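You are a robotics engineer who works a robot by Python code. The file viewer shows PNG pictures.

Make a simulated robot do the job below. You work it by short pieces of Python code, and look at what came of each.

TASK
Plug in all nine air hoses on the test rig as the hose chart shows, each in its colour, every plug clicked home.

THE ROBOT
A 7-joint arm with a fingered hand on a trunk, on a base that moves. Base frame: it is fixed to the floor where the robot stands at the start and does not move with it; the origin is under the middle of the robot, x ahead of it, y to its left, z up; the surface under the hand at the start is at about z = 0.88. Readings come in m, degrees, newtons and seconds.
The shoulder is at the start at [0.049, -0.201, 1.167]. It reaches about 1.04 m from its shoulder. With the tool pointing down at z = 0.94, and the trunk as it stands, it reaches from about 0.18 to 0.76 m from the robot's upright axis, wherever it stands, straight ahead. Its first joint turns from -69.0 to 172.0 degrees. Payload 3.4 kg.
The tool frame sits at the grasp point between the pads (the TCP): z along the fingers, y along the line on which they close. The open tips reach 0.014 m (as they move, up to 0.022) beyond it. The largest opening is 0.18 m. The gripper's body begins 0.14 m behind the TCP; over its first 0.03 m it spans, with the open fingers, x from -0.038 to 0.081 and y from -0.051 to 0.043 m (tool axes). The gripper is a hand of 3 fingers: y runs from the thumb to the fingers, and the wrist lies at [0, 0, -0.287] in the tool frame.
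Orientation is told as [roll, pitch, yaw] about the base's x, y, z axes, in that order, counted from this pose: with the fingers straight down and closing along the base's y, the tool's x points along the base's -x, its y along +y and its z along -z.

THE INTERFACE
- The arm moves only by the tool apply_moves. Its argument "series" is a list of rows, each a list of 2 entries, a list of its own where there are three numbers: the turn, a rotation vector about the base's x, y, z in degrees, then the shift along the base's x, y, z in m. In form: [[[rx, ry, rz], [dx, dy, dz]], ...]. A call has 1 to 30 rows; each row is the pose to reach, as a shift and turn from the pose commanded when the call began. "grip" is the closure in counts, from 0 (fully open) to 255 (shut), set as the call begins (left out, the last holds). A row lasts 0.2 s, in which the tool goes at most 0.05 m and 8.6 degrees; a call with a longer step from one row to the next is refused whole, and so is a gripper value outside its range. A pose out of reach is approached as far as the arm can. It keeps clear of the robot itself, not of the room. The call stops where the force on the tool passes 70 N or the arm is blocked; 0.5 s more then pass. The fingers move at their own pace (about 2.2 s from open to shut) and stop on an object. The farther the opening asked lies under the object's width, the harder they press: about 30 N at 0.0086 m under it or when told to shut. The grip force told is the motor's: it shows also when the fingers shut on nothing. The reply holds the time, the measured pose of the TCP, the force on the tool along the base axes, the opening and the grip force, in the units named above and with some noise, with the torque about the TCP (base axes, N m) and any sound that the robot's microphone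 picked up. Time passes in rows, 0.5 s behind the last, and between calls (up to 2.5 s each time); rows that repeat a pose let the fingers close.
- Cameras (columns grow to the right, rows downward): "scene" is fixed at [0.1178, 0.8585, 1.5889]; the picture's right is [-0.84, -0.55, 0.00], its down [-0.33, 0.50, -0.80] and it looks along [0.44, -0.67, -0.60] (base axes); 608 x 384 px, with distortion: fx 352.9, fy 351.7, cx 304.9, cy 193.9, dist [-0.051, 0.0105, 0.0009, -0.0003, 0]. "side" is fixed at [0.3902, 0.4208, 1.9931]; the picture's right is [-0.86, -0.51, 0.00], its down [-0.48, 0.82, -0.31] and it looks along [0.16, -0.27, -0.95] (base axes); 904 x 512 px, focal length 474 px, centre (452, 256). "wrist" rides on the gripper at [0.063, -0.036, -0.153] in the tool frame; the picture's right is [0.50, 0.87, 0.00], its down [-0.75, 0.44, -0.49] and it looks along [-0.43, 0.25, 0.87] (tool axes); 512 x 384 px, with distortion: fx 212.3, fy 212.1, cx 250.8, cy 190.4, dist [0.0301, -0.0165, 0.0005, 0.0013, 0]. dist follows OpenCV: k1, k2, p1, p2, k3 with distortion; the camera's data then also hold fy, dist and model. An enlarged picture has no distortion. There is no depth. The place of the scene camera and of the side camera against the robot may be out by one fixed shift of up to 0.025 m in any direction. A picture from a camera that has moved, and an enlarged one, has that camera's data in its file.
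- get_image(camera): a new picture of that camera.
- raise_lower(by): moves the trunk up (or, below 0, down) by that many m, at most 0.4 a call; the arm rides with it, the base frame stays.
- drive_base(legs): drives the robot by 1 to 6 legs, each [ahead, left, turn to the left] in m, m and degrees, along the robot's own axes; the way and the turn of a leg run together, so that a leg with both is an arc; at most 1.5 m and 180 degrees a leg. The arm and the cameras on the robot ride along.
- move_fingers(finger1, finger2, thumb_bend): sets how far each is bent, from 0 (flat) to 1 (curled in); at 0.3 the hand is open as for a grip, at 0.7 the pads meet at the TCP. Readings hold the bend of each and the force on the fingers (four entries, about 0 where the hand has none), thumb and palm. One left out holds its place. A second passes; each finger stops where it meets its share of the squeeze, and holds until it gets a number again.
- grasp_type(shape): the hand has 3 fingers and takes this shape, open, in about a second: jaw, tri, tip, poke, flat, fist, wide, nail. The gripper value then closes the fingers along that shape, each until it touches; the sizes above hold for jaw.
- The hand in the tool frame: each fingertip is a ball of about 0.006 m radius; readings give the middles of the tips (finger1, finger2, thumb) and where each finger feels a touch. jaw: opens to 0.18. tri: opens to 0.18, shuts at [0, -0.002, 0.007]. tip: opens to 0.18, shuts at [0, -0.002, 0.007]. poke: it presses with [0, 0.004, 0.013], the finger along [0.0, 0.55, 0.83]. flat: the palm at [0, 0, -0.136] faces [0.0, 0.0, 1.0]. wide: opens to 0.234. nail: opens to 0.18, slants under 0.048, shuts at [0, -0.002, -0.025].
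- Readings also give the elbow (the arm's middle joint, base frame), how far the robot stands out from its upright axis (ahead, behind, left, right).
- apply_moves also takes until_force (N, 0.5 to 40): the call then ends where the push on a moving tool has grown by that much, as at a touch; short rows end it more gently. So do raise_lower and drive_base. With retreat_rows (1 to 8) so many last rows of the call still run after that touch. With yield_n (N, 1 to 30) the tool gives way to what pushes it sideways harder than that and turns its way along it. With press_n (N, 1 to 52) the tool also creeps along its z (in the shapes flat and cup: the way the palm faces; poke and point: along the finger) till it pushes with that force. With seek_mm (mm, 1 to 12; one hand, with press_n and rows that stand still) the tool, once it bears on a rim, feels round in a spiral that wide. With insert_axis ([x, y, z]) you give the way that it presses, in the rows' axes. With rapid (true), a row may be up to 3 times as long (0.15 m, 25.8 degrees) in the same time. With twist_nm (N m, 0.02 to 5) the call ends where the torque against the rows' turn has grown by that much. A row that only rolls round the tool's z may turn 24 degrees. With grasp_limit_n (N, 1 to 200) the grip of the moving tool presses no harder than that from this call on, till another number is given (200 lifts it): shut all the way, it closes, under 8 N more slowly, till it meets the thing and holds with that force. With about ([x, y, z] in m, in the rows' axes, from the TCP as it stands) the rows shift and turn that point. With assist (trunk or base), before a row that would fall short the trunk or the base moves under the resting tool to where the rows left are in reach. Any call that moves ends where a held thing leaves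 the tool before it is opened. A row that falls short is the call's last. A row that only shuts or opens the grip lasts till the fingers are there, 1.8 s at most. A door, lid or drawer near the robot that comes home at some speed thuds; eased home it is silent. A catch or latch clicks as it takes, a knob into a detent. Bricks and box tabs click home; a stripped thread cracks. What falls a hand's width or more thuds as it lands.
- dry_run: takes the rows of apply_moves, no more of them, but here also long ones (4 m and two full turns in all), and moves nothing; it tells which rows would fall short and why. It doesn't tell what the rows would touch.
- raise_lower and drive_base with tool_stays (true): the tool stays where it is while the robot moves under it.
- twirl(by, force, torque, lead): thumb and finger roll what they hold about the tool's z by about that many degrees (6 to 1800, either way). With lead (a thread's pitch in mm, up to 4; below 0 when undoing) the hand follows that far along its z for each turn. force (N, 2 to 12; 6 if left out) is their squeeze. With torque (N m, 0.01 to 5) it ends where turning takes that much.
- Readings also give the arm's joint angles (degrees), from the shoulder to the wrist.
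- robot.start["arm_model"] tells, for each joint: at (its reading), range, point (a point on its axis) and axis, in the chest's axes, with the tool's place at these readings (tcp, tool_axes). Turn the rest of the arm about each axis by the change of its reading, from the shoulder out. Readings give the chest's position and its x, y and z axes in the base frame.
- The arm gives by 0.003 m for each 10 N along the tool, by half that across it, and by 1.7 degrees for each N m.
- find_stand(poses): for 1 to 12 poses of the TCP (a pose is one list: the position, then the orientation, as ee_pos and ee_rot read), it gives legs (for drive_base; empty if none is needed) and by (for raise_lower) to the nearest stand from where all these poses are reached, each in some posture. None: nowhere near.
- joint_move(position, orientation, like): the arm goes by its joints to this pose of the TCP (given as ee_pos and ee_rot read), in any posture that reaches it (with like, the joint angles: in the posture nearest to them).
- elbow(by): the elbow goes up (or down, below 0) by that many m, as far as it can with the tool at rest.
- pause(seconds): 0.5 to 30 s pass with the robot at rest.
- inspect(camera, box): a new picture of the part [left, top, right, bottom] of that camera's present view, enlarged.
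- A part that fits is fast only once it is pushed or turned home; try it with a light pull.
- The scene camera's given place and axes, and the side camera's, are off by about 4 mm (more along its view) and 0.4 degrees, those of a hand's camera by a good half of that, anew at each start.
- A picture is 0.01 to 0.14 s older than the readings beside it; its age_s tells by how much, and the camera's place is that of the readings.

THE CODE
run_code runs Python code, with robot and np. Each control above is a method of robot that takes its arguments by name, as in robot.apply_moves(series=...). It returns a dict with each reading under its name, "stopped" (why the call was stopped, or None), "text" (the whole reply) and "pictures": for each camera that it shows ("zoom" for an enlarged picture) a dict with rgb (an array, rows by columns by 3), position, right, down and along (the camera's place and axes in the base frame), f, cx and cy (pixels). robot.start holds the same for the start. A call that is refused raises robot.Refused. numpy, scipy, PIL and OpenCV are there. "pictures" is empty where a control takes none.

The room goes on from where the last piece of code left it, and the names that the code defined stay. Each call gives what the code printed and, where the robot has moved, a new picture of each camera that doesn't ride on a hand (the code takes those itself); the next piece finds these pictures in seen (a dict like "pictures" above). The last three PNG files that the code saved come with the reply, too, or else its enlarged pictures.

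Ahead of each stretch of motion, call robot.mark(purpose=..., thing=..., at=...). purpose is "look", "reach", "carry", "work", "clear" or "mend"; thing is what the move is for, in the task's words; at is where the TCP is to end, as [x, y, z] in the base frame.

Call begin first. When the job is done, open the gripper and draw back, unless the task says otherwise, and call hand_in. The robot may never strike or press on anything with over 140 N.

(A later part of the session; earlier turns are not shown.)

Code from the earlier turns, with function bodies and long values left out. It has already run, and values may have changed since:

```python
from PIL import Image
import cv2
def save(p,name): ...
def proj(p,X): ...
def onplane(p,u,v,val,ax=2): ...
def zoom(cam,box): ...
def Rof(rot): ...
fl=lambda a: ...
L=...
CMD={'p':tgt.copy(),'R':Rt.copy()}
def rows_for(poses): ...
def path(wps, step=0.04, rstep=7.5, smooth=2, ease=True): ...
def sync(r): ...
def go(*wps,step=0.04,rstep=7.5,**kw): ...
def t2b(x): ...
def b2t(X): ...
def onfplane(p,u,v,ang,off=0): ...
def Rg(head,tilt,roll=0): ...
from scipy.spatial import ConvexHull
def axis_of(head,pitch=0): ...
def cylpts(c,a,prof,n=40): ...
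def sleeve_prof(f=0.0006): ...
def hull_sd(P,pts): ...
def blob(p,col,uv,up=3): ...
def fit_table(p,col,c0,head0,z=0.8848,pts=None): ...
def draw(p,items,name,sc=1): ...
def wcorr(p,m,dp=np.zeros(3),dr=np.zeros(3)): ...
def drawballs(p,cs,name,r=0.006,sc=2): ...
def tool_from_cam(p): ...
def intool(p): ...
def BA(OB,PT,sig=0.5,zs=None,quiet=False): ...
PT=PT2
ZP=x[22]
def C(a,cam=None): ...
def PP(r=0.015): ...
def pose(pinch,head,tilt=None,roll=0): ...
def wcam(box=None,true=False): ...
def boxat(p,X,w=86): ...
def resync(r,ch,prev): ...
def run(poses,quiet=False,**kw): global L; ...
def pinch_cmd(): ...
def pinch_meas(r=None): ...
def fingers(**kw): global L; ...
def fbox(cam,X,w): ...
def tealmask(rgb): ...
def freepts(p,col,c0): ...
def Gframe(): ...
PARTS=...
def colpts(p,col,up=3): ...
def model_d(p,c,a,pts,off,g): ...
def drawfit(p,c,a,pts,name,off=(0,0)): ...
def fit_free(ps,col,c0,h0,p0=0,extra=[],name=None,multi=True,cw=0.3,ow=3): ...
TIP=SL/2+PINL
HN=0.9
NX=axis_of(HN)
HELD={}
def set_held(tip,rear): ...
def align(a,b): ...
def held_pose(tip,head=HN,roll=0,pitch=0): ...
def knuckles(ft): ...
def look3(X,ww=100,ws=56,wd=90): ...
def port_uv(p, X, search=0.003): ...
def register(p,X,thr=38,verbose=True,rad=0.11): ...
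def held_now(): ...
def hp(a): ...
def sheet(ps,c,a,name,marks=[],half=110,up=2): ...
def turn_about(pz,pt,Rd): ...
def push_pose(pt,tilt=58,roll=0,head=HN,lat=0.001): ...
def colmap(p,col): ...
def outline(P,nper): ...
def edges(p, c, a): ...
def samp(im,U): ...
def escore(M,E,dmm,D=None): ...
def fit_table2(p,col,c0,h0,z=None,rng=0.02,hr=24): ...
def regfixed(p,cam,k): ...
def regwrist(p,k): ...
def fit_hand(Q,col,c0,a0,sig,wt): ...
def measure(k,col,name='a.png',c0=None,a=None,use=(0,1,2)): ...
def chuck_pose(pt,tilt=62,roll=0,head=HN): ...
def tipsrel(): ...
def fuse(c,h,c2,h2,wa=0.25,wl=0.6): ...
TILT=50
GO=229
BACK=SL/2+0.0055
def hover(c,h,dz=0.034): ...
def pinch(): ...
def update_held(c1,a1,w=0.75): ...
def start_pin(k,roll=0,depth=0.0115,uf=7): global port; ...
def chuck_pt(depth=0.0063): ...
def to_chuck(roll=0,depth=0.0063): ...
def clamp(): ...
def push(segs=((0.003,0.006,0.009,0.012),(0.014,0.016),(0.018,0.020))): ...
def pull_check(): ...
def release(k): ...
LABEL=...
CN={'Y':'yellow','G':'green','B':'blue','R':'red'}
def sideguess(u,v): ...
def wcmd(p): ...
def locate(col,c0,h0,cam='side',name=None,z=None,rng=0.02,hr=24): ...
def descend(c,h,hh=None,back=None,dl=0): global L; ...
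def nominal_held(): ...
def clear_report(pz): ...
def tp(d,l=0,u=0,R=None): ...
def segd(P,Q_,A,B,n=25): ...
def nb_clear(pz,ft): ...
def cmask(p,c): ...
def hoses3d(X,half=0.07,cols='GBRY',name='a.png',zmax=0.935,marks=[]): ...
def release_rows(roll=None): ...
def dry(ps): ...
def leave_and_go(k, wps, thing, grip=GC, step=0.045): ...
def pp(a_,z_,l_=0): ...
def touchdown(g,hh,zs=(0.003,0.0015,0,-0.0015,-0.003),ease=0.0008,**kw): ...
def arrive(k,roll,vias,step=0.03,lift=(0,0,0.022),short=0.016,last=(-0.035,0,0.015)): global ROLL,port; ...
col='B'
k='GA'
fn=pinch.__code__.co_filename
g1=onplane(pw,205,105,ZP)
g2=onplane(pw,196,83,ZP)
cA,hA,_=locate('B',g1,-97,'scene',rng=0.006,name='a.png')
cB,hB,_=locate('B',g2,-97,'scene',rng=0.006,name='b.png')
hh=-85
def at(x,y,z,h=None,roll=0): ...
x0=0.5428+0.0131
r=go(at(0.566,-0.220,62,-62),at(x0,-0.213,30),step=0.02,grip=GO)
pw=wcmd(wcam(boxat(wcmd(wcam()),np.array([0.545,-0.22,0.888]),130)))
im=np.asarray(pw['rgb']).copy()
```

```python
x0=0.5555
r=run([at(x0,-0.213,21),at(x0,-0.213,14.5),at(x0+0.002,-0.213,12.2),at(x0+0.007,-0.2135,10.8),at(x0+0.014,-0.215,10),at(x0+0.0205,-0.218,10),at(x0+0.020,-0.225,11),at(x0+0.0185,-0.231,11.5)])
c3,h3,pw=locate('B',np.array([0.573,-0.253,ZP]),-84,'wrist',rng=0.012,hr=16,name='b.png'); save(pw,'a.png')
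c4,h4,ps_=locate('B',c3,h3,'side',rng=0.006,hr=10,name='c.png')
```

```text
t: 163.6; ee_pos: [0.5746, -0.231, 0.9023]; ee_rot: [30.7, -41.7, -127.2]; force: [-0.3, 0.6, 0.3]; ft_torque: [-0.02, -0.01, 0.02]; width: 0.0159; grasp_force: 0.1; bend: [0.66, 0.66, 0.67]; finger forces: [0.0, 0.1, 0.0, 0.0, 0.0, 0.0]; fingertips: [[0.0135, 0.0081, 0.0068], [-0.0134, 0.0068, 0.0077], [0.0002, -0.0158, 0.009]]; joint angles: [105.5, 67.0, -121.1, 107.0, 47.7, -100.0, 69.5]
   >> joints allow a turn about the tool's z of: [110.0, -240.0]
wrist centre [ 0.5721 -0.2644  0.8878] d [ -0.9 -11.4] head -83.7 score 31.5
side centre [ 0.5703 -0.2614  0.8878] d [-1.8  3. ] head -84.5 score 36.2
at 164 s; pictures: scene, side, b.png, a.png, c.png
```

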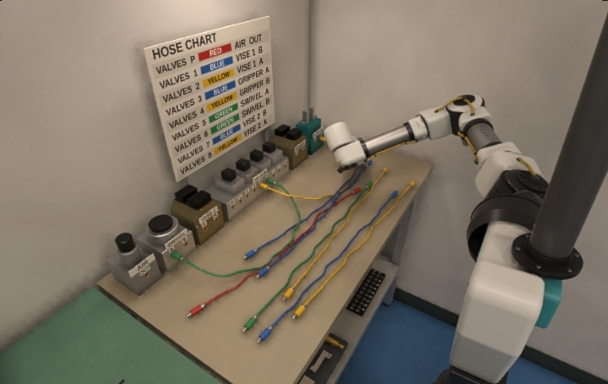

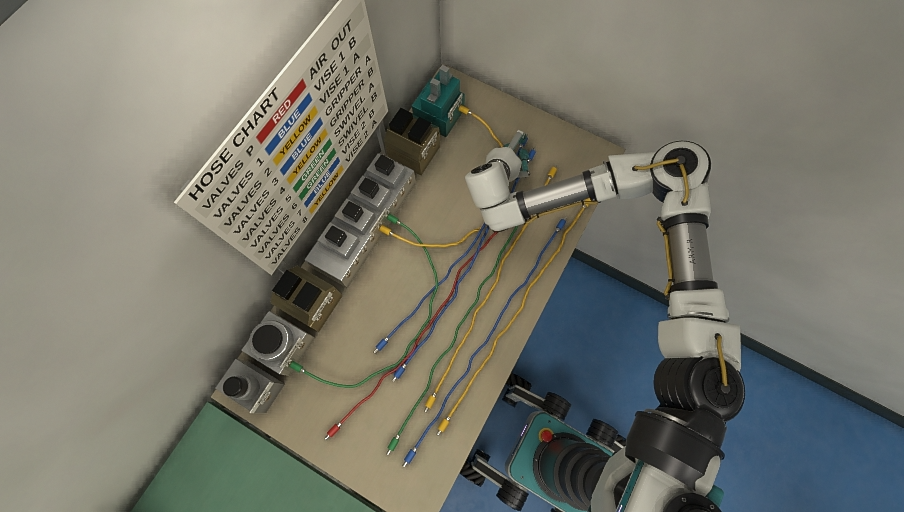

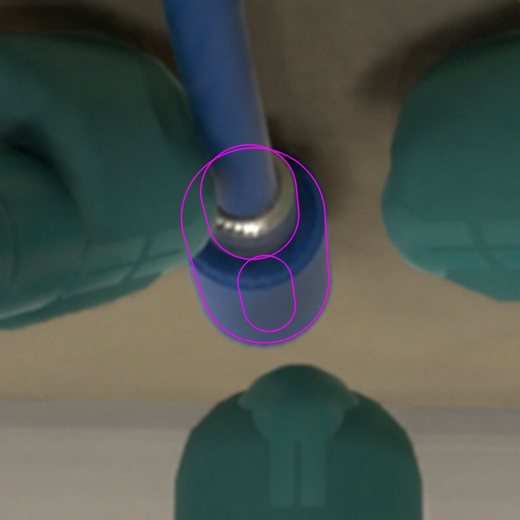

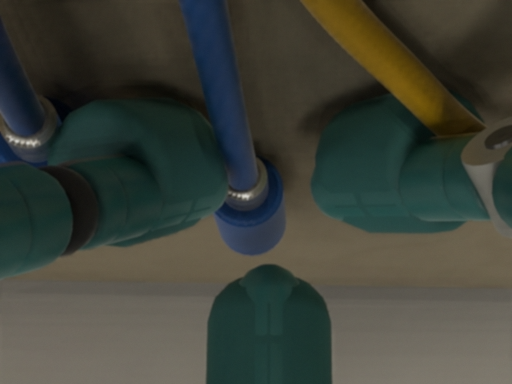

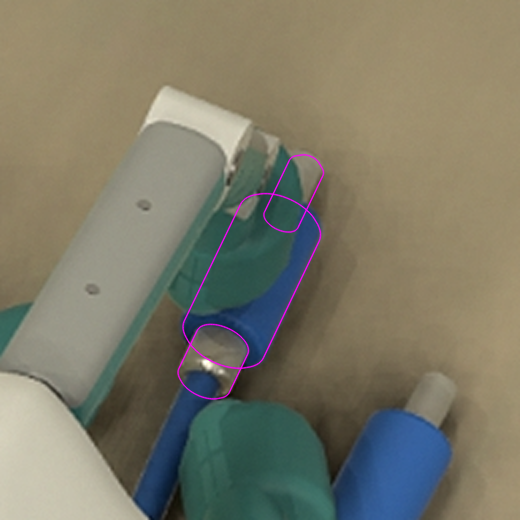

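```python
GN=236; RL_=-2.5
def pinch_quality():
    ft=np.array(L['fingertips']); t=L.get('touch'); ff=L['finger forces']
    try:
        d=(np.array(t[0],float)-ft[0]+np.array(t[2],float)-ft[2])/2; dg=(CMD['R']@d)@Gframe()*1000
        zb=(np.array(L['ee_pos'])+ft@Rof(L['ee_rot']).T)[:,2]
        print('contact from tip centres (fwd,left,up)',np.round(dg,1),'tip heights',np.round((zb-0.8815)*1000,1))
    except Exception as e: print('touch',t)
def touchdown(g,hh,pre=(),zs=(0.002,0.0005,-0.001,-0.0025,-0.004),grip=None):
    kw={} if grip is None else {'grip':grip}
    r=run(list(pre)+[pose(g+[0,0,dz],hh,TILT,RL_) for dz in zs],until_force=2.0,quiet=True,**kw); ff=r['finger forces']
    zb=(np.array(L['ee_pos'])+np.array(L['fingertips'])@Rof(L['ee_rot']).T)[:,2]
    print('down: cmd z %.4f'%pinch_cmd()[2],'off',np.round((pinch_meas()-g)*1000,1),'tip heights',np.round((zb-0.8815)*1000,1),'fingers',ff,'force',r['force'],r.get('touch'),r['stopped'])
    return pinch_cmd()[2]<0.8905
cf,hf=fuse(c4,h4,c3,h3,wa=0.1,wl=0.8)
g=cf-axis_of(hf)*0.0175; g[2]=0.8885
ok=touchdown(g,hf,pre=[pose((pinch_cmd()+g)/2+[0,0,0.002],hf,TILT,RL_/2)],grip=GN)
save(wcam(boxat(wcmd(wcam()),cf,110)),'a.png'); save(zoom('side',fbox('side',cf,90)),'b.png')
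```

```text
down: cmd z 0.8860 off [-1.   0.6 -2.5] tip heights [ 5.6 21.   5.9] fingers [0.0, 0.0, 0.1, 0.1, 0.2, 0.0] force [-0.8, 1.0, 0.9] None stopped in row 6: the force on the tool changed by as much as was asked; the commanded pose now lies on the row's line, as far along as the tool got
at 166 s; pictures: scene, side, a.png, b.png
```

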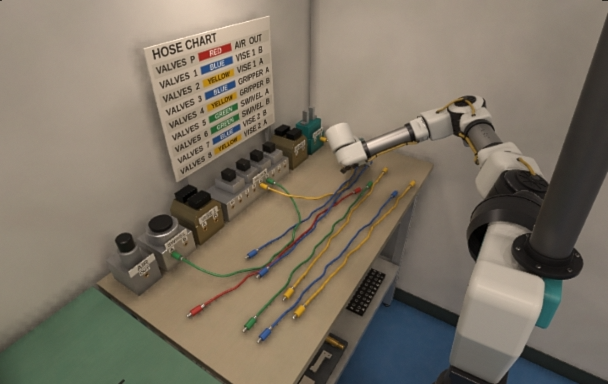

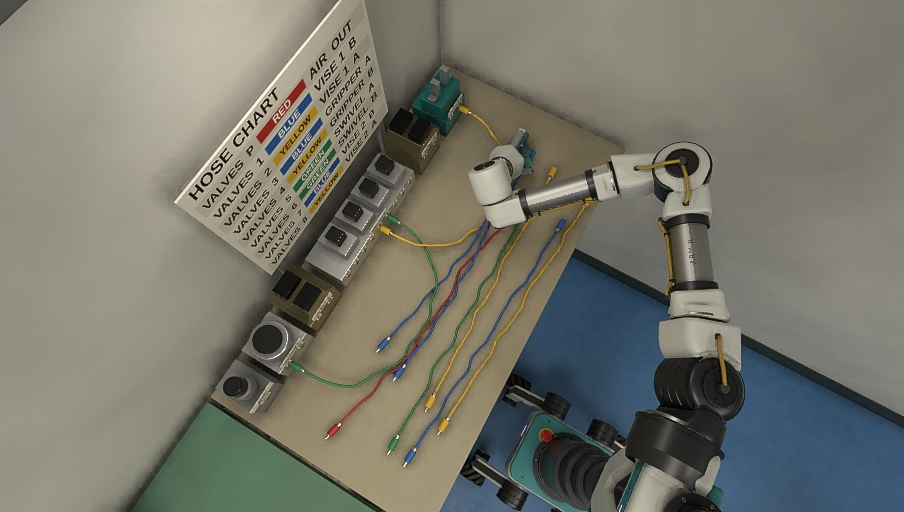

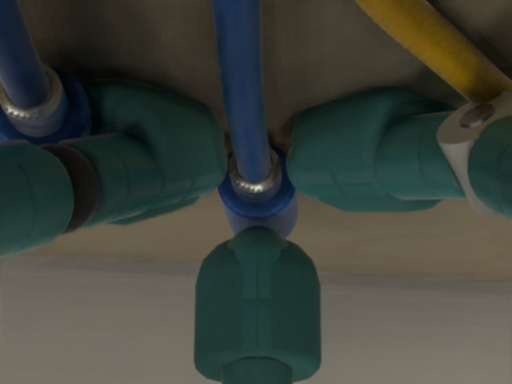

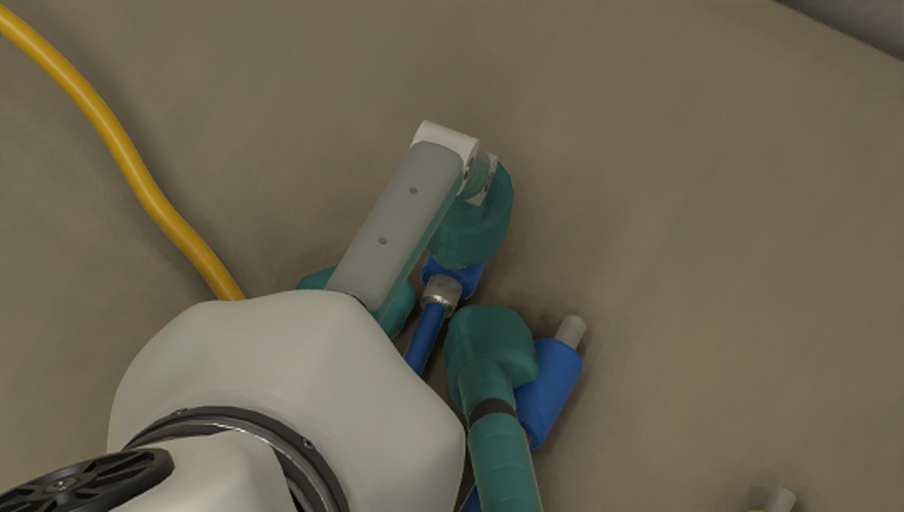

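```python
pz=C(zoom('side',fbox('side',cf,60)),'side')
im=np.clip(np.asarray(pz['rgb']).astype(float)*1.3,0,255).astype(np.uint8)
B=CMD['p']+np.array(L['fingertips'])@CMD['R'].T
for X in B:
    u,v=proj(pz,X); rr=0.006*pz['f']/np.linalg.norm(X-pz['position']); cv2.circle(im,(int(u),int(v)),int(rr),(0,255,255),1)
for d,colr in ((0,(255,0,255)),(0.006,(255,255,255))):
    for pr in PARTS[:3]:
        P=proj(pz,cylpts(cf+axis_of(hf)*d,axis_of(hf),pr,n=60)); P=P[ConvexHull(P).vertices]; cv2.polylines(im,[np.int32(P*16)],True,colr,1,cv2.LINE_AA,4)
Image.fromarray(im).save('a.png')
```

```text
at 166 s; pictures: a.png
```

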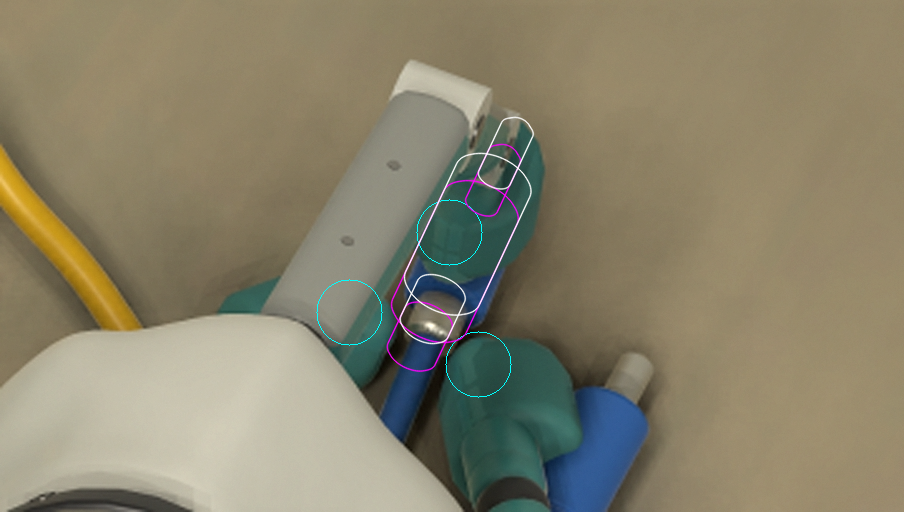

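```python
A=axis_of(hf); Lf=axis_of(hf+90)
g0=pinch_cmd(); g=g+A*0.0052-Lf*0.0018
ok=touchdown(g,hf,pre=[pose(g0-Lf*0.0015+[0,0,0.006],hf,TILT,RL_),pose(g+[0,0,0.0055],hf,TILT,RL_)],zs=(0.002,0,-0.0015,-0.003))
def overlay(cc,hh,name='a.png',cam='side',w=60):
    pz=C(zoom(cam,fbox(cam,cc,w)),cam); im=np.clip(np.asarray(pz['rgb']).astype(float)*1.3,0,255).astype(np.uint8)
    for X in CMD['p']+np.array(L['fingertips'])@CMD['R'].T:
        u,v=proj(pz,X); rr=0.006*pz['f']/np.linalg.norm(X-pz['position']); cv2.circle(im,(int(u),int(v)),int(rr),(0,255,255),1)
    for pr in PARTS[:3]:
        P=proj(pz,cylpts(cc,axis_of(hh),pr,n=60)); P=P[ConvexHull(P).vertices]; cv2.polylines(im,[np.int32(P*16)],True,(255,0,255),1,cv2.LINE_AA,4)
    Image.fromarray(im).save(name)
cc=g+A*0.0175; cc[2]=ZP
overlay(cc,hf); save(wcam(boxat(wcmd(wcam()),cc,110)),'b.png')
```

```text
down: cmd z 0.8855 off [ 0.4 -1.2 -1.3] tip heights [ 6.9 22.2  7.1] fingers [0.6, 0.0, 0.1, 0.1, 0.9, 0.0] force [-1.3, 0.1, 2.0] [[0.0153, 0.0058, 0.0108], None, [0.0034, -0.0154, 0.0143]] None
at 168 s; pictures: scene, side, a.png, b.png
```

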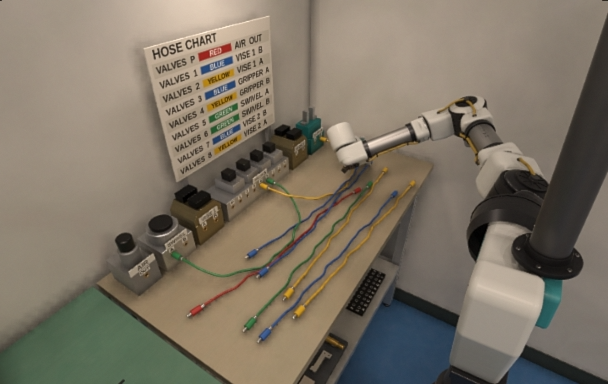

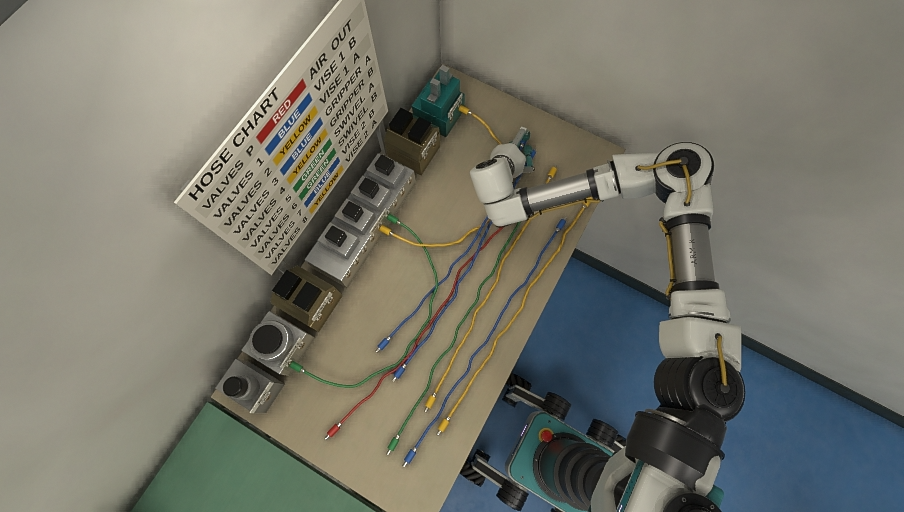

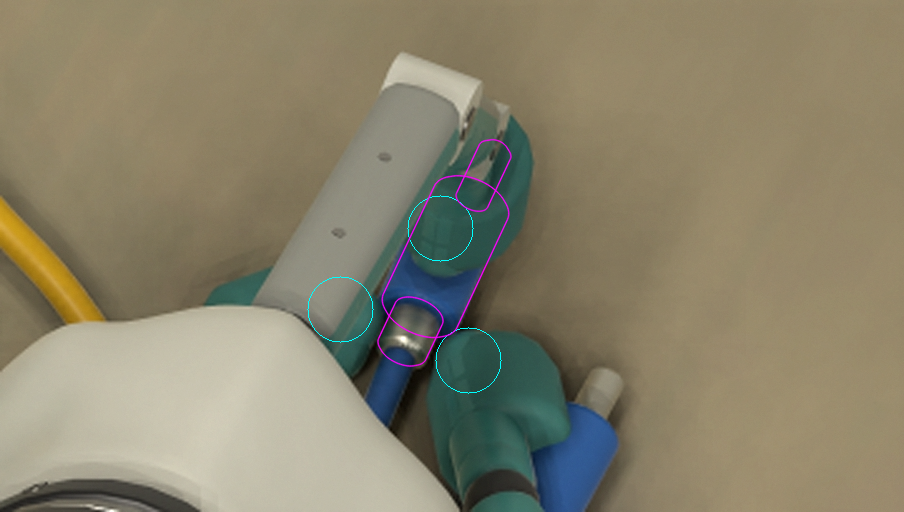

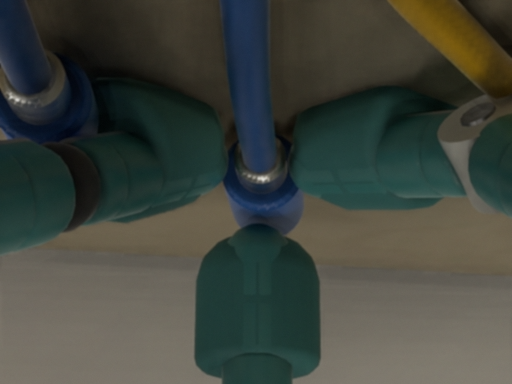

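```python
ok=pinch(); pinch_quality()
overlay(cc,hf); save(wcam(boxat(wcmd(wcam()),cc,110)),'b.png')
```

```text
t: 168.9; ee_pos: [0.5693, -0.2506, 0.8974]; ee_rot: [28.6, -43.2, -124.9]; force: [1.4, -0.4, 2.4]; ft_torque: [0.04, -0.05, -0.01]; width: 0.0031; grasp_force: 4.2; bend: [0.69, 0.67, 0.65]; finger forces: [6.3, 0.0, 0.0, 0.1, 3.7, 0.0]; fingertips: [[0.0105, 0.0005, 0.0052], [-0.0115, 0.0074, 0.0065], [0.0, -0.014, 0.0045]]; joint angles: [104.5, 68.1, -120.9, 105.4, 46.7, -98.7, 65.9]
   >> mean force: [0.19, 0.16, 1.98] | touch: [[0.0128, 0.0003, 0.0054], -, [0.0021, -0.01, 0.0053]]
pinch: tips 17.9 mm apart, offset 1.8 OK
contact from tip centres (fwd,left,up) [-0.2  2.7 -1.1] tip heights [ 5.6 22.2  8.1]
at 169 s; pictures: scene, side, a.png, b.png
```

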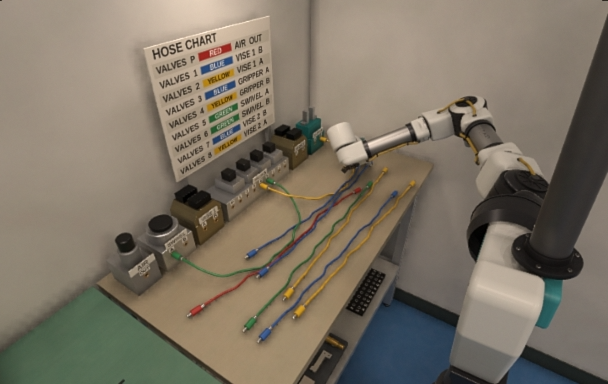

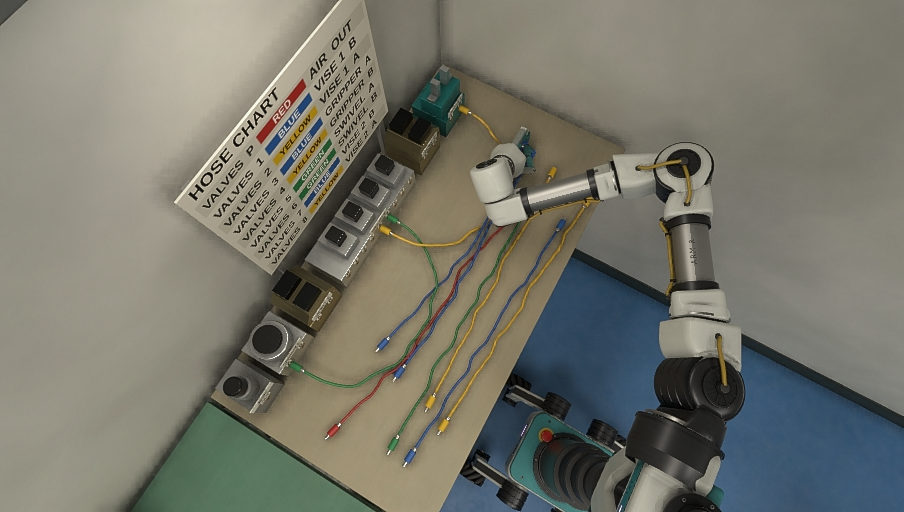

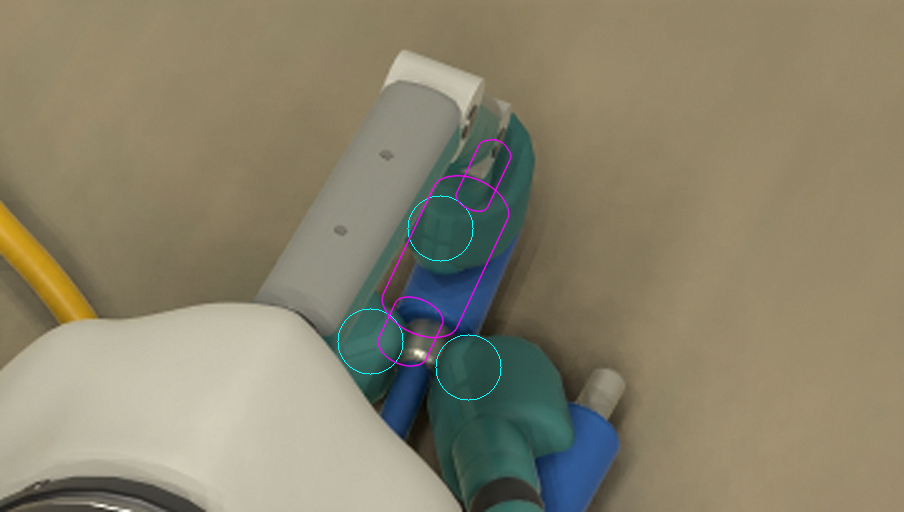

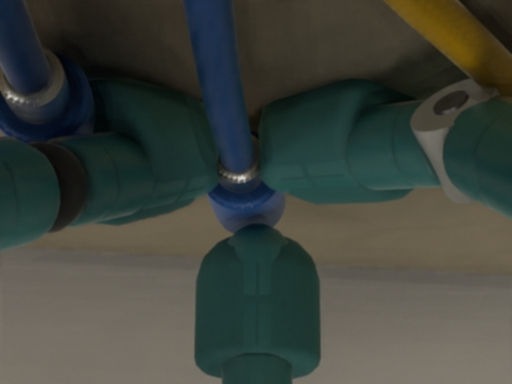

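```python
port=PT[k]; nominal_held()
robot.mark(purpose='carry',thing='blue hose plug to GRIPPER A',at=fl(held_pose(port)[0]))
g0=pinch_cmd()
r=run([pose(g0+[0,0,0.004],hf,TILT,-2),pose(g0+[0.001,-0.001,0.012],hf+1,TILT,-1),pose(g0+[0.004,-0.002,0.022],hf+3),pose(g0+[0.008,-0.002,0.028],hf+5)])
pinch_quality()
tip,a=held_now(); cc=tip-a*TIP
overlay(cc,hf+5); save(wcam(boxat(wcmd(wcam()),cc,110)),'b.png'); overlay(cc,hf+5,'c.png','scene',40)
```

```text
t: 170.2; ee_pos: [0.5719, -0.2507, 0.9195]; ee_rot: [30.5, -41.6, -122.7]; force: [-0.4, -0.1, -0.1]; ft_torque: [0.01, -0.01, 0.0]; width: 0.0025; grasp_force: 0.1; bend: [0.68, 0.67, 0.67]; finger forces: [0.0, 0.0, 0.1, 0.1, 0.0, 0.0]; fingertips: [[0.0084, 0.0063, 0.0069], [-0.0115, 0.0074, 0.0065], [0.0002, -0.0087, 0.0047]]; joint angles: [106.4, 71.6, -119.4, 108.9, 44.0, -97.8, 62.7]
   >> joints allow a turn about the tool's z of: [110.0, -240.0] | stopped in row 4: the held thing left the tool; the commanded pose is now the measured one
touch None
at 170 s; pictures: scene, side, a.png, b.png, c.png
```

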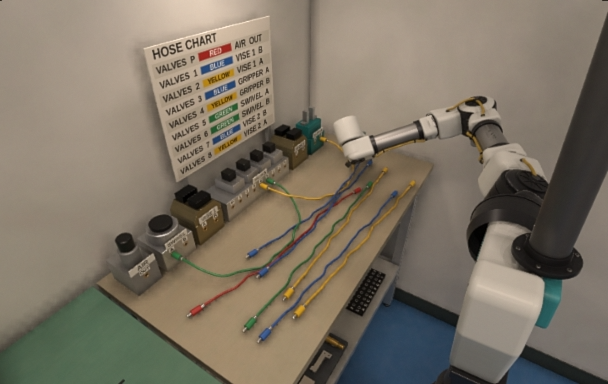

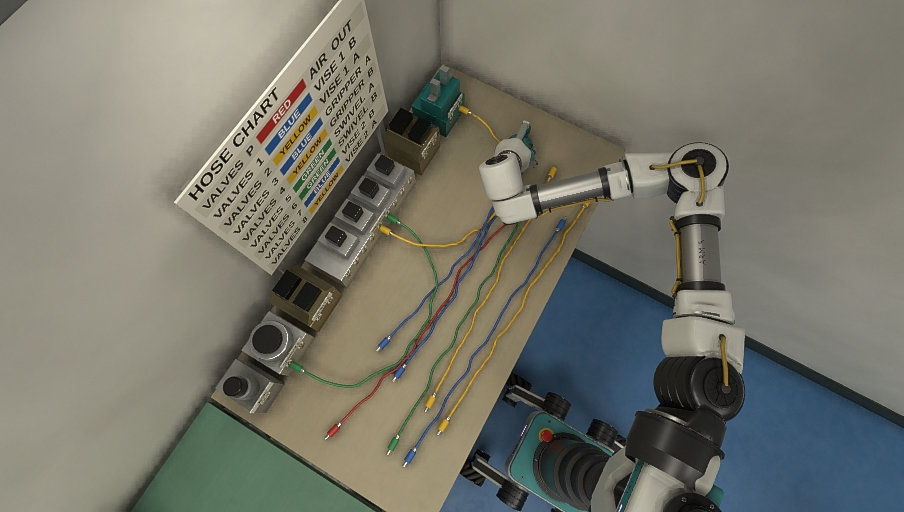

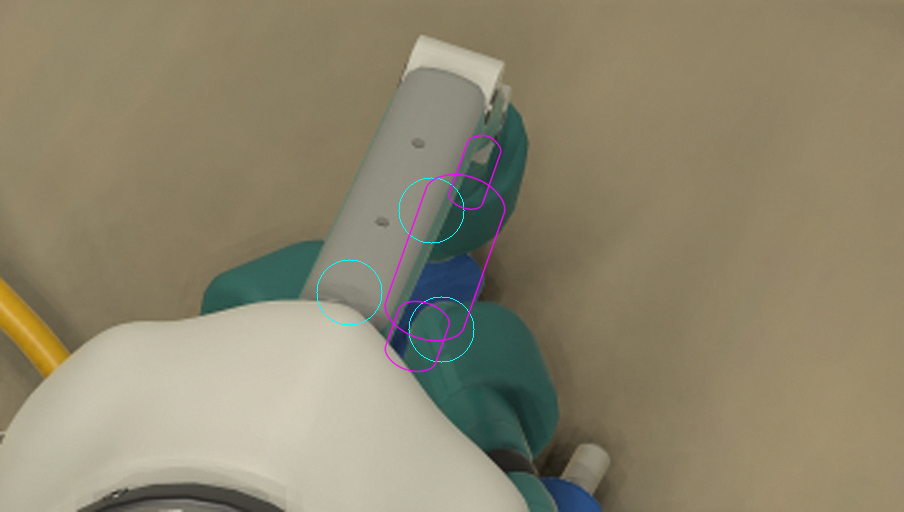

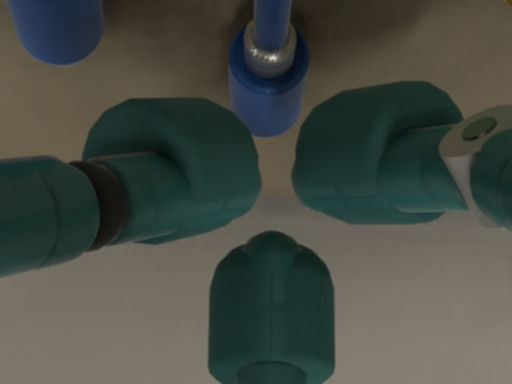

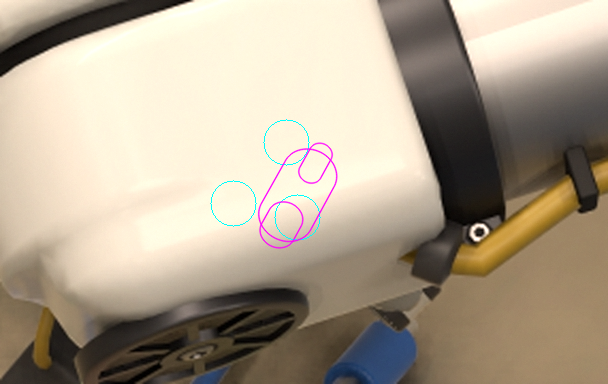

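```python
pw=wcmd(wcam(boxat(wcmd(wcam()),cc,110)))
g1=np.array([0.5675,-0.267,ZP])
c3,h3,pw=locate('B',g1,-85,'wrist',rng=0.008,hr=14,name='a.png')
robot.mark(purpose='mend',thing='blue hose plug',at=fl(pose(c3-axis_of(h3)*BACK,h3+8)[0]))
r=go(pose(c3-axis_of(h3)*(BACK+0.010)+[0,0,0.022],h3+8),step=0.012,grip=GO)
c3,h3,pw=locate('B',c3,h3,'wrist',rng=0.005,hr=8,name='b.png')
c4,h4,_=locate('B',c3,h3,'side',rng=0.008,hr=8,name='c.png')
```

```text
wrist centre [ 0.5736 -0.2679  0.8878] d [ 6.1 -0.9] head -83.0 score 42.9
t: 171.2; ee_pos: [0.5693, -0.2393, 0.9208]; ee_rot: [31.1, -41.8, -116.9]; force: [-0.4, 0.0, 0.7]; ft_torque: [0.03, 0.0, -0.02]; width: 0.0185; grasp_force: 0.2; bend: [0.66, 0.66, 0.66]; finger forces: [0.1, 0.0, 0.1, 0.0, 0.1, 0.0]; fingertips: [[0.0133, 0.0078, 0.0066], [-0.013, 0.0078, 0.0069], [0.0003, -0.0158, 0.0072]]; joint angles: [106.4, 74.6, -119.8, 113.8, 39.8, -95.8, 59.9]
   >> joints allow a turn about the tool's z of: [110.0, -230.0]
wrist centre [ 0.574  -0.2672  0.8878] d [0.4 0.7] head -82.9 score 42.6
side centre [ 0.5726 -0.2678  0.8878] d [-1.4 -0.5] head -82.8 score 15.8
at 171 s; pictures: scene, side, a.png, b.png, c.png
```

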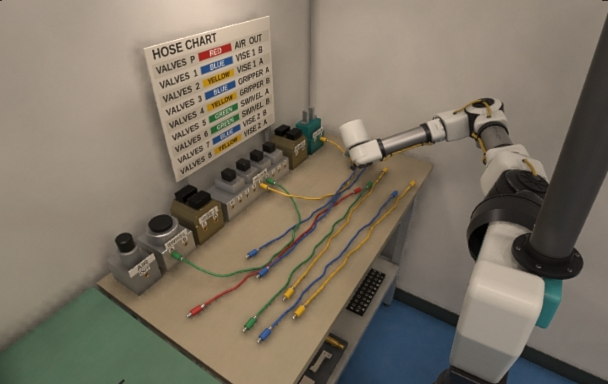

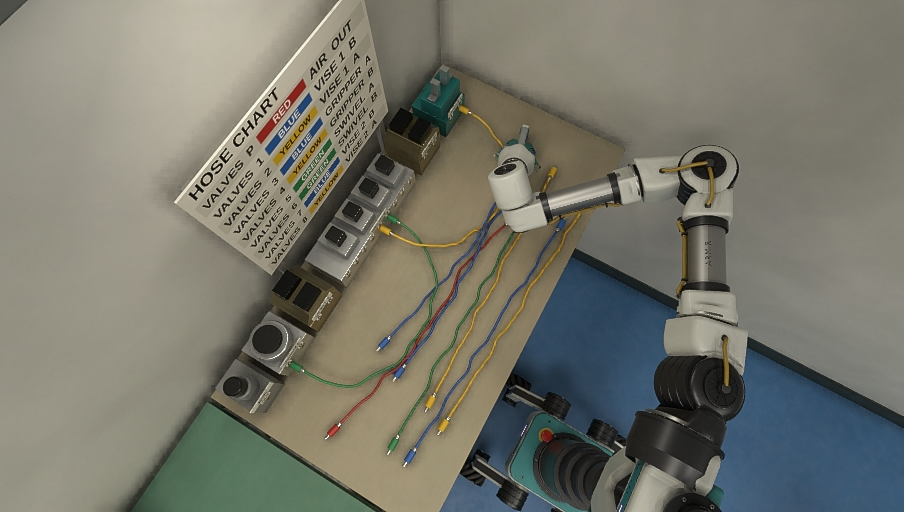

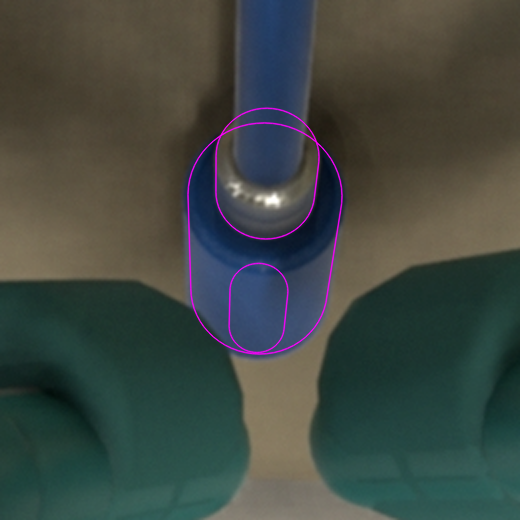

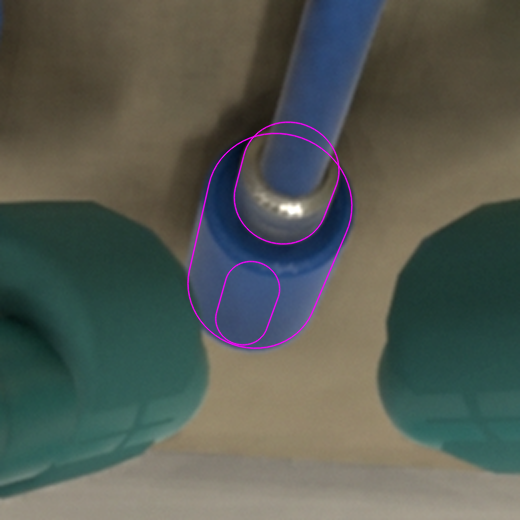

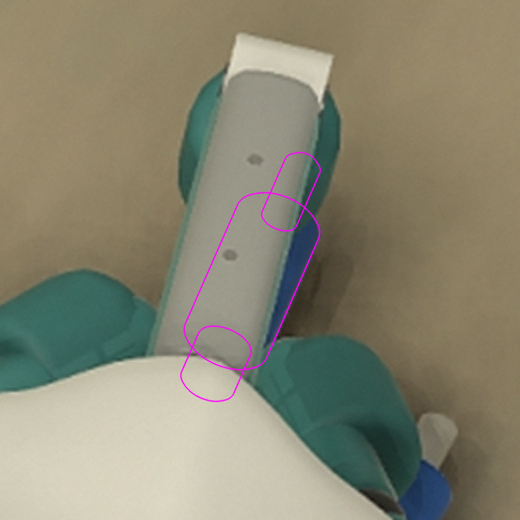

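```python
cB2,hB2,_=locate('B',cB,hB,'wrist',rng=0.008,hr=12,name='c.png')
cf=c3.copy(); cf[1]=-0.2672; hf=h3
def link_clear(pz,c_,h_):
    K=pz[0]+knuckles(L['fingertips'])@pz[1].T; a_=axis_of(h_)
    return [round(min(segd(f[i],f[i+1],c_-a_*0.0125,c_+a_*0.0125) for i in (0,1))*1000-7,1) for f in K]
for dh in (0,4,8):
    g=cf-axis_of(hf)*BACK; g[2]=0.8875; print(dh,link_clear(pose(g,hf+dh),cB2,hB2))
```

```text
wrist centre [ 0.5351 -0.2365  0.8878] d [ 0.5 -0.5] head -88.4 score 48.8
0 [np.float64(42.6), np.float64(37.5), np.float64(-2.3)]
4 [np.float64(42.4), np.float64(38.3), np.float64(-2.6)]
8 [np.float64(42.2), np.float64(39.1), np.float64(-2.9)]
at 171 s; pictures: c.png
```

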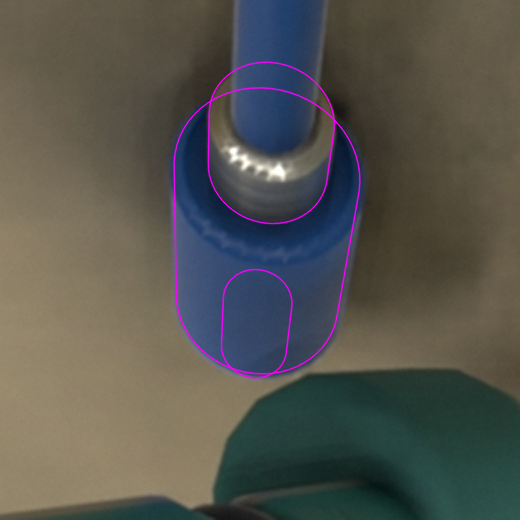

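```python
def land(c,h,dh=6,pre=(),back=0.0178,zs=(0.007,0.0035,0.001,-0.0005,-0.002,-0.0035)):
    hh=h+dh; g=c-axis_of(h)*back; g[2]=0.8885
    r=run(list(pre)+[pose(g+[0,0,dz],hh) for dz in zs],until_force=2.0,quiet=True); ff=r['finger forces']
    def rep():
        zb=(np.array(L['ee_pos'])+np.array(L['fingertips'])@Rof(L['ee_rot']).T)[:,2]
        print('down: cmd z %.4f'%pinch_cmd()[2],'off',np.round((pinch_meas()-g)*1000,1),'tip heights',np.round((zb-0.8815)*1000,1),'fingers',L['finger forces'],'force',L['force'],L.get('touch'),bool(L['stopped']))
    rep()
    return pinch_cmd()[2]<0.8905
g=cf-axis_of(hf)*0.0178; g[2]=0.8885
ok=land(cf,hf,dh=4,pre=[pose(g-axis_of(hf)*0.003+[0,0,0.013],hf+5)])
overlay(cf,hf); save(wcam(boxat(wcmd(wcam()),cf,110)),'b.png')
```

```text
down: cmd z 0.8876 off [ 0.1  0.  -0.9] tip heights [ 6.3 23.4  6.1] fingers [0.1, 0.1, 0.1, 0.0, 0.4, 0.0] force [0.3, 0.0, 0.8] [None, None, [0.0039, -0.026, -0.0006]] True
at 173 s; pictures: scene, side, a.png, b.png
```

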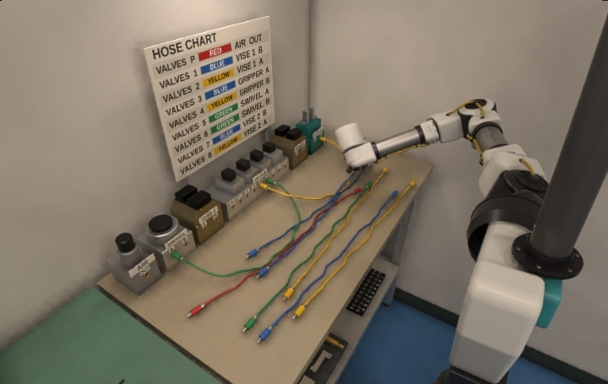

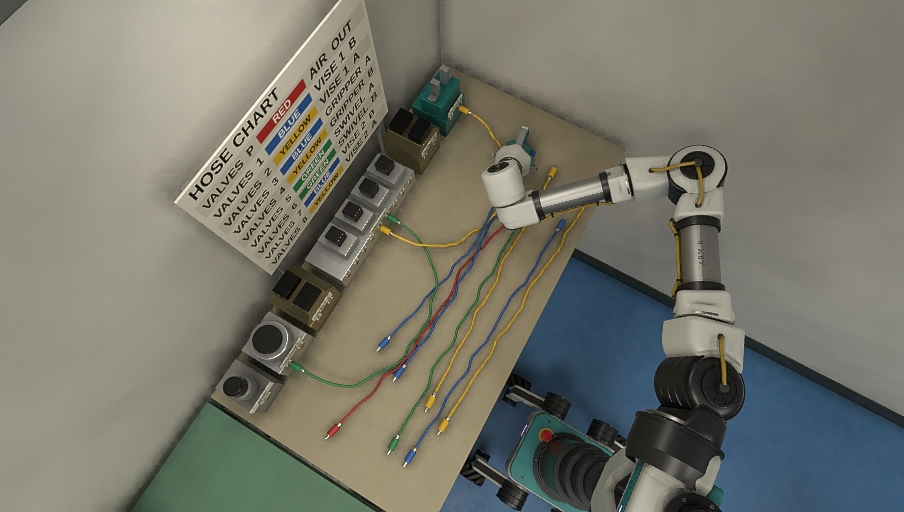

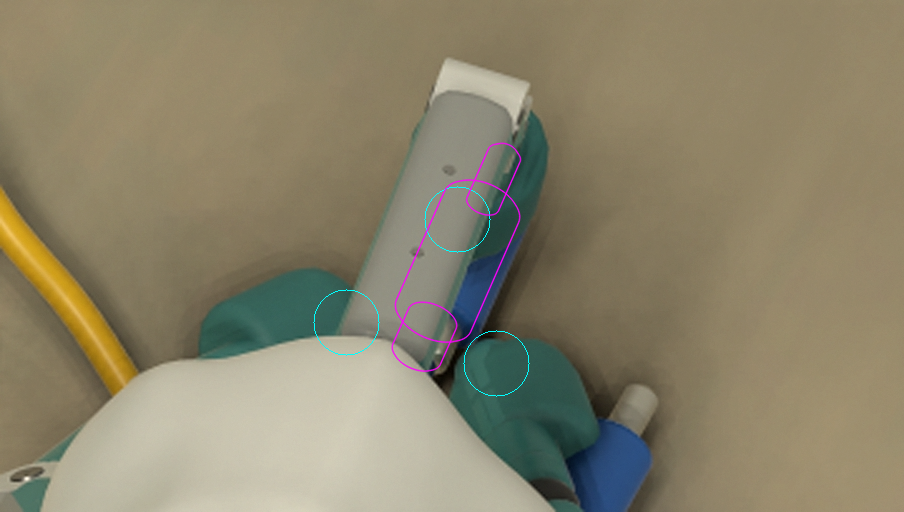

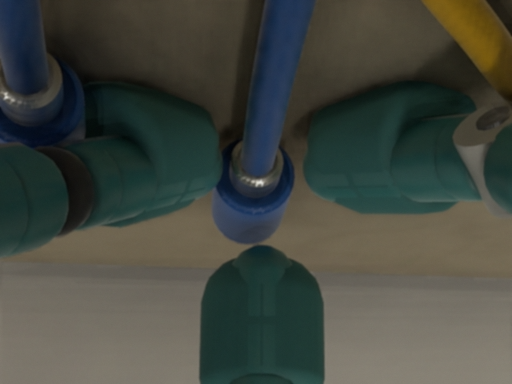

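```python
ok=pinch(); pinch_quality()
overlay(cf,hf); save(wcam(boxat(wcmd(wcam()),cf,110)),'b.png')
```

```text
t: 174.7; ee_pos: [0.5718, -0.2492, 0.8978]; ee_rot: [30.9, -41.3, -121.0]; force: [0.8, 0.2, -0.1]; ft_torque: [0.03, 0.02, 0.0]; width: 0.0027; grasp_force: 2.9; bend: [0.7, 0.66, 0.67]; finger forces: [2.7, 0.1, 0.0, 0.0, 2.9, 0.0]; fingertips: [[0.0054, 0.0028, 0.0061], [-0.013, 0.0078, 0.0069], [0.0001, -0.0141, 0.0071]]; joint angles: [103.5, 72.2, -119.4, 109.5, 41.4, -95.2, 63.6]
   >> mean force: [0.1, 0.13, 0.12] | touch: [[0.0059, -0.0017, 0.0061], -, [0.0019, -0.0104, 0.0087]]
pinch: tips 17.7 mm apart, offset -3.9 OK
contact from tip centres (fwd,left,up) [-0.2  0.2 -1.4] tip heights [ 9.9 23.4  6.2]
at 175 s; pictures: scene, side, a.png, b.png
```

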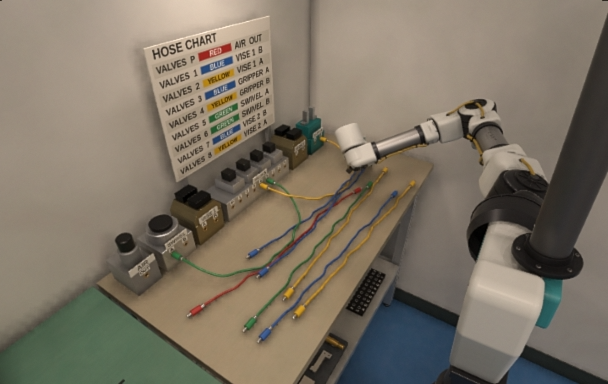

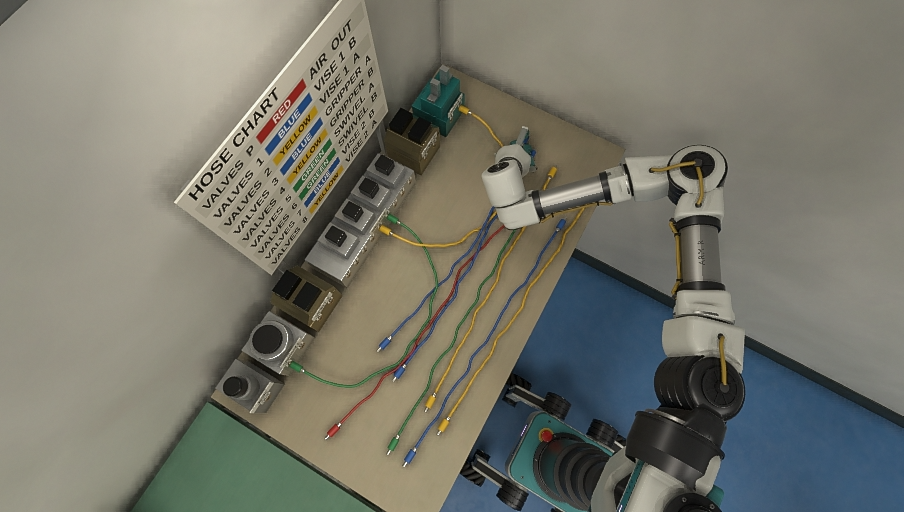

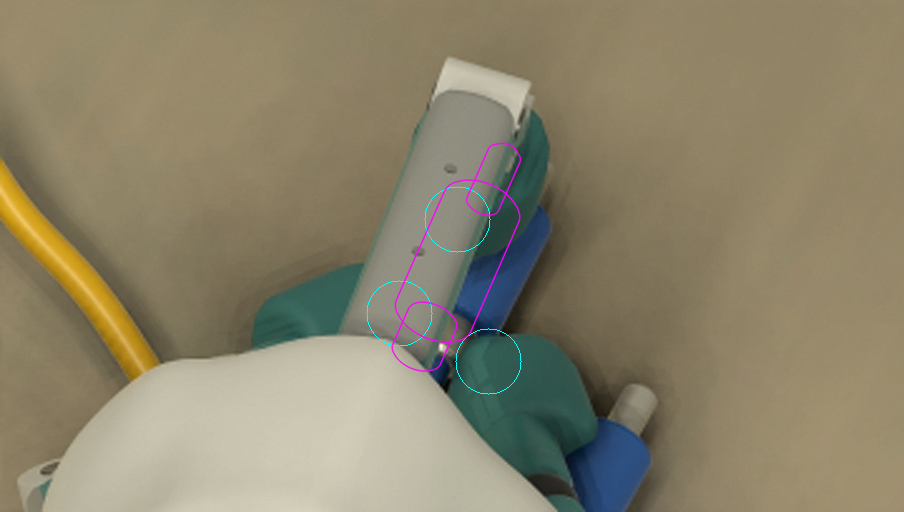

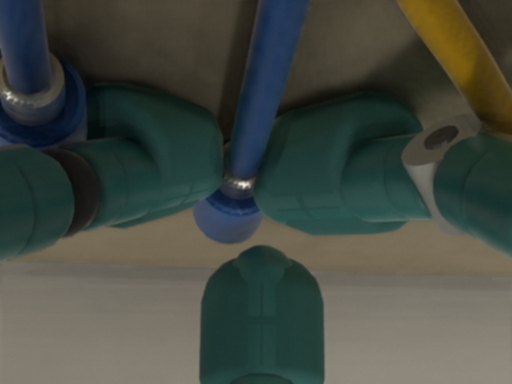

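```python
def nominal_held():
    ft=np.array(L['fingertips']); G=Rg(0,TILT).T; d=G.T@(ft[0]-ft[2])
    sk=-np.degrees(np.arctan2(d[0],d[1]))*0.9
    HELD['a']=G@axis_of(sk,1); HELD['tip']=(ft[0]+ft[2])/2+HELD['a']*0.0415; print('nominal skew %.1f'%sk)
def arrive(k,roll,vias,step=0.022,rstep=5.5,lift=(0,0,0.018),short=0.016,last=(-0.033,0,0.012),nominal=True):
    global port,ROLL
    port=PT[k]; ROLL=roll
    if nominal: nominal_held()
    robot.mark(purpose='carry',thing=CN[col]+' hose plug to '+LABEL[k],at=fl(held_pose(port,roll=roll)[0]))
    wps=([(CMD['p']+np.array(lift),CMD['R'])] if lift is not None else [])+[held_pose(np.array(v[0])+axis_of(v[1])*0.0415,v[1],roll=roll*(v[2] if len(v)>2 else 0)) for v in vias]+[held_pose(port+np.array(last),HN,roll),held_pose(port-NX*short,HN,roll)]
    ps=path(wps,step=step,rstep=rstep); print(len(ps),'rows')
    if not dry(ps): return None
    r=run(ps); print('elbow',r['elbow'])
    if r['stopped']: return None
    pinch_quality(); look3(port-NX*0.033); return measure(k,col)
res=arrive('GA',0,[([0.578,-0.25,0.925],-83),([0.60,-0.243,0.957],-69),([0.635,-0.228,0.961],-46),([0.662,-0.209,0.951],-19)])
if res: c1,a1,Q=res
```

```text
nominal skew -5.1
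20 rows
t: 179.1; ee_pos: [0.6943, -0.1974, 0.9344]; ee_rot: [30.0, -40.5, -35.6]; force: [0.2, 0.3, 0.1]; ft_torque: [0.04, -0.03, -0.02]; width: 0.0024; grasp_force: 2.8; bend: [0.71, 0.66, 0.67]; finger forces: [2.7, 0.1, 0.0, 0.0, 3.1, 0.0]; fingertips: [[0.0041, 0.0033, 0.0054], [-0.013, 0.0078, 0.0069], [-0.0003, -0.0154, 0.0083]]; joint angles: [105.2, 86.9, -108.6, 100.3, 77.9, -33.2, -45.6]
   >> touch: [[0.0038, -0.0026, 0.0069], -, [-0.0005, -0.0101, 0.0094]] | joints allow a turn about the tool's z of: [220.0, -120.0]
elbow [0.1117, -0.2025, 1.1676]
contact from tip centres (fwd,left,up) [ 1.  -0.4 -0.8] tip heights [47.9 59.8 41.8]
  wrist reg GA -0.5 0.4 (14)
tip from port (in,left,up) [-16.1 -11.2   6. ] rear [-58.4   1.2  -2.4] head -15.5 pitch 10.8 scores [11.0, 13.0, 8.0]
at 179 s; pictures: scene, side, b.png, c.png, a.png
```

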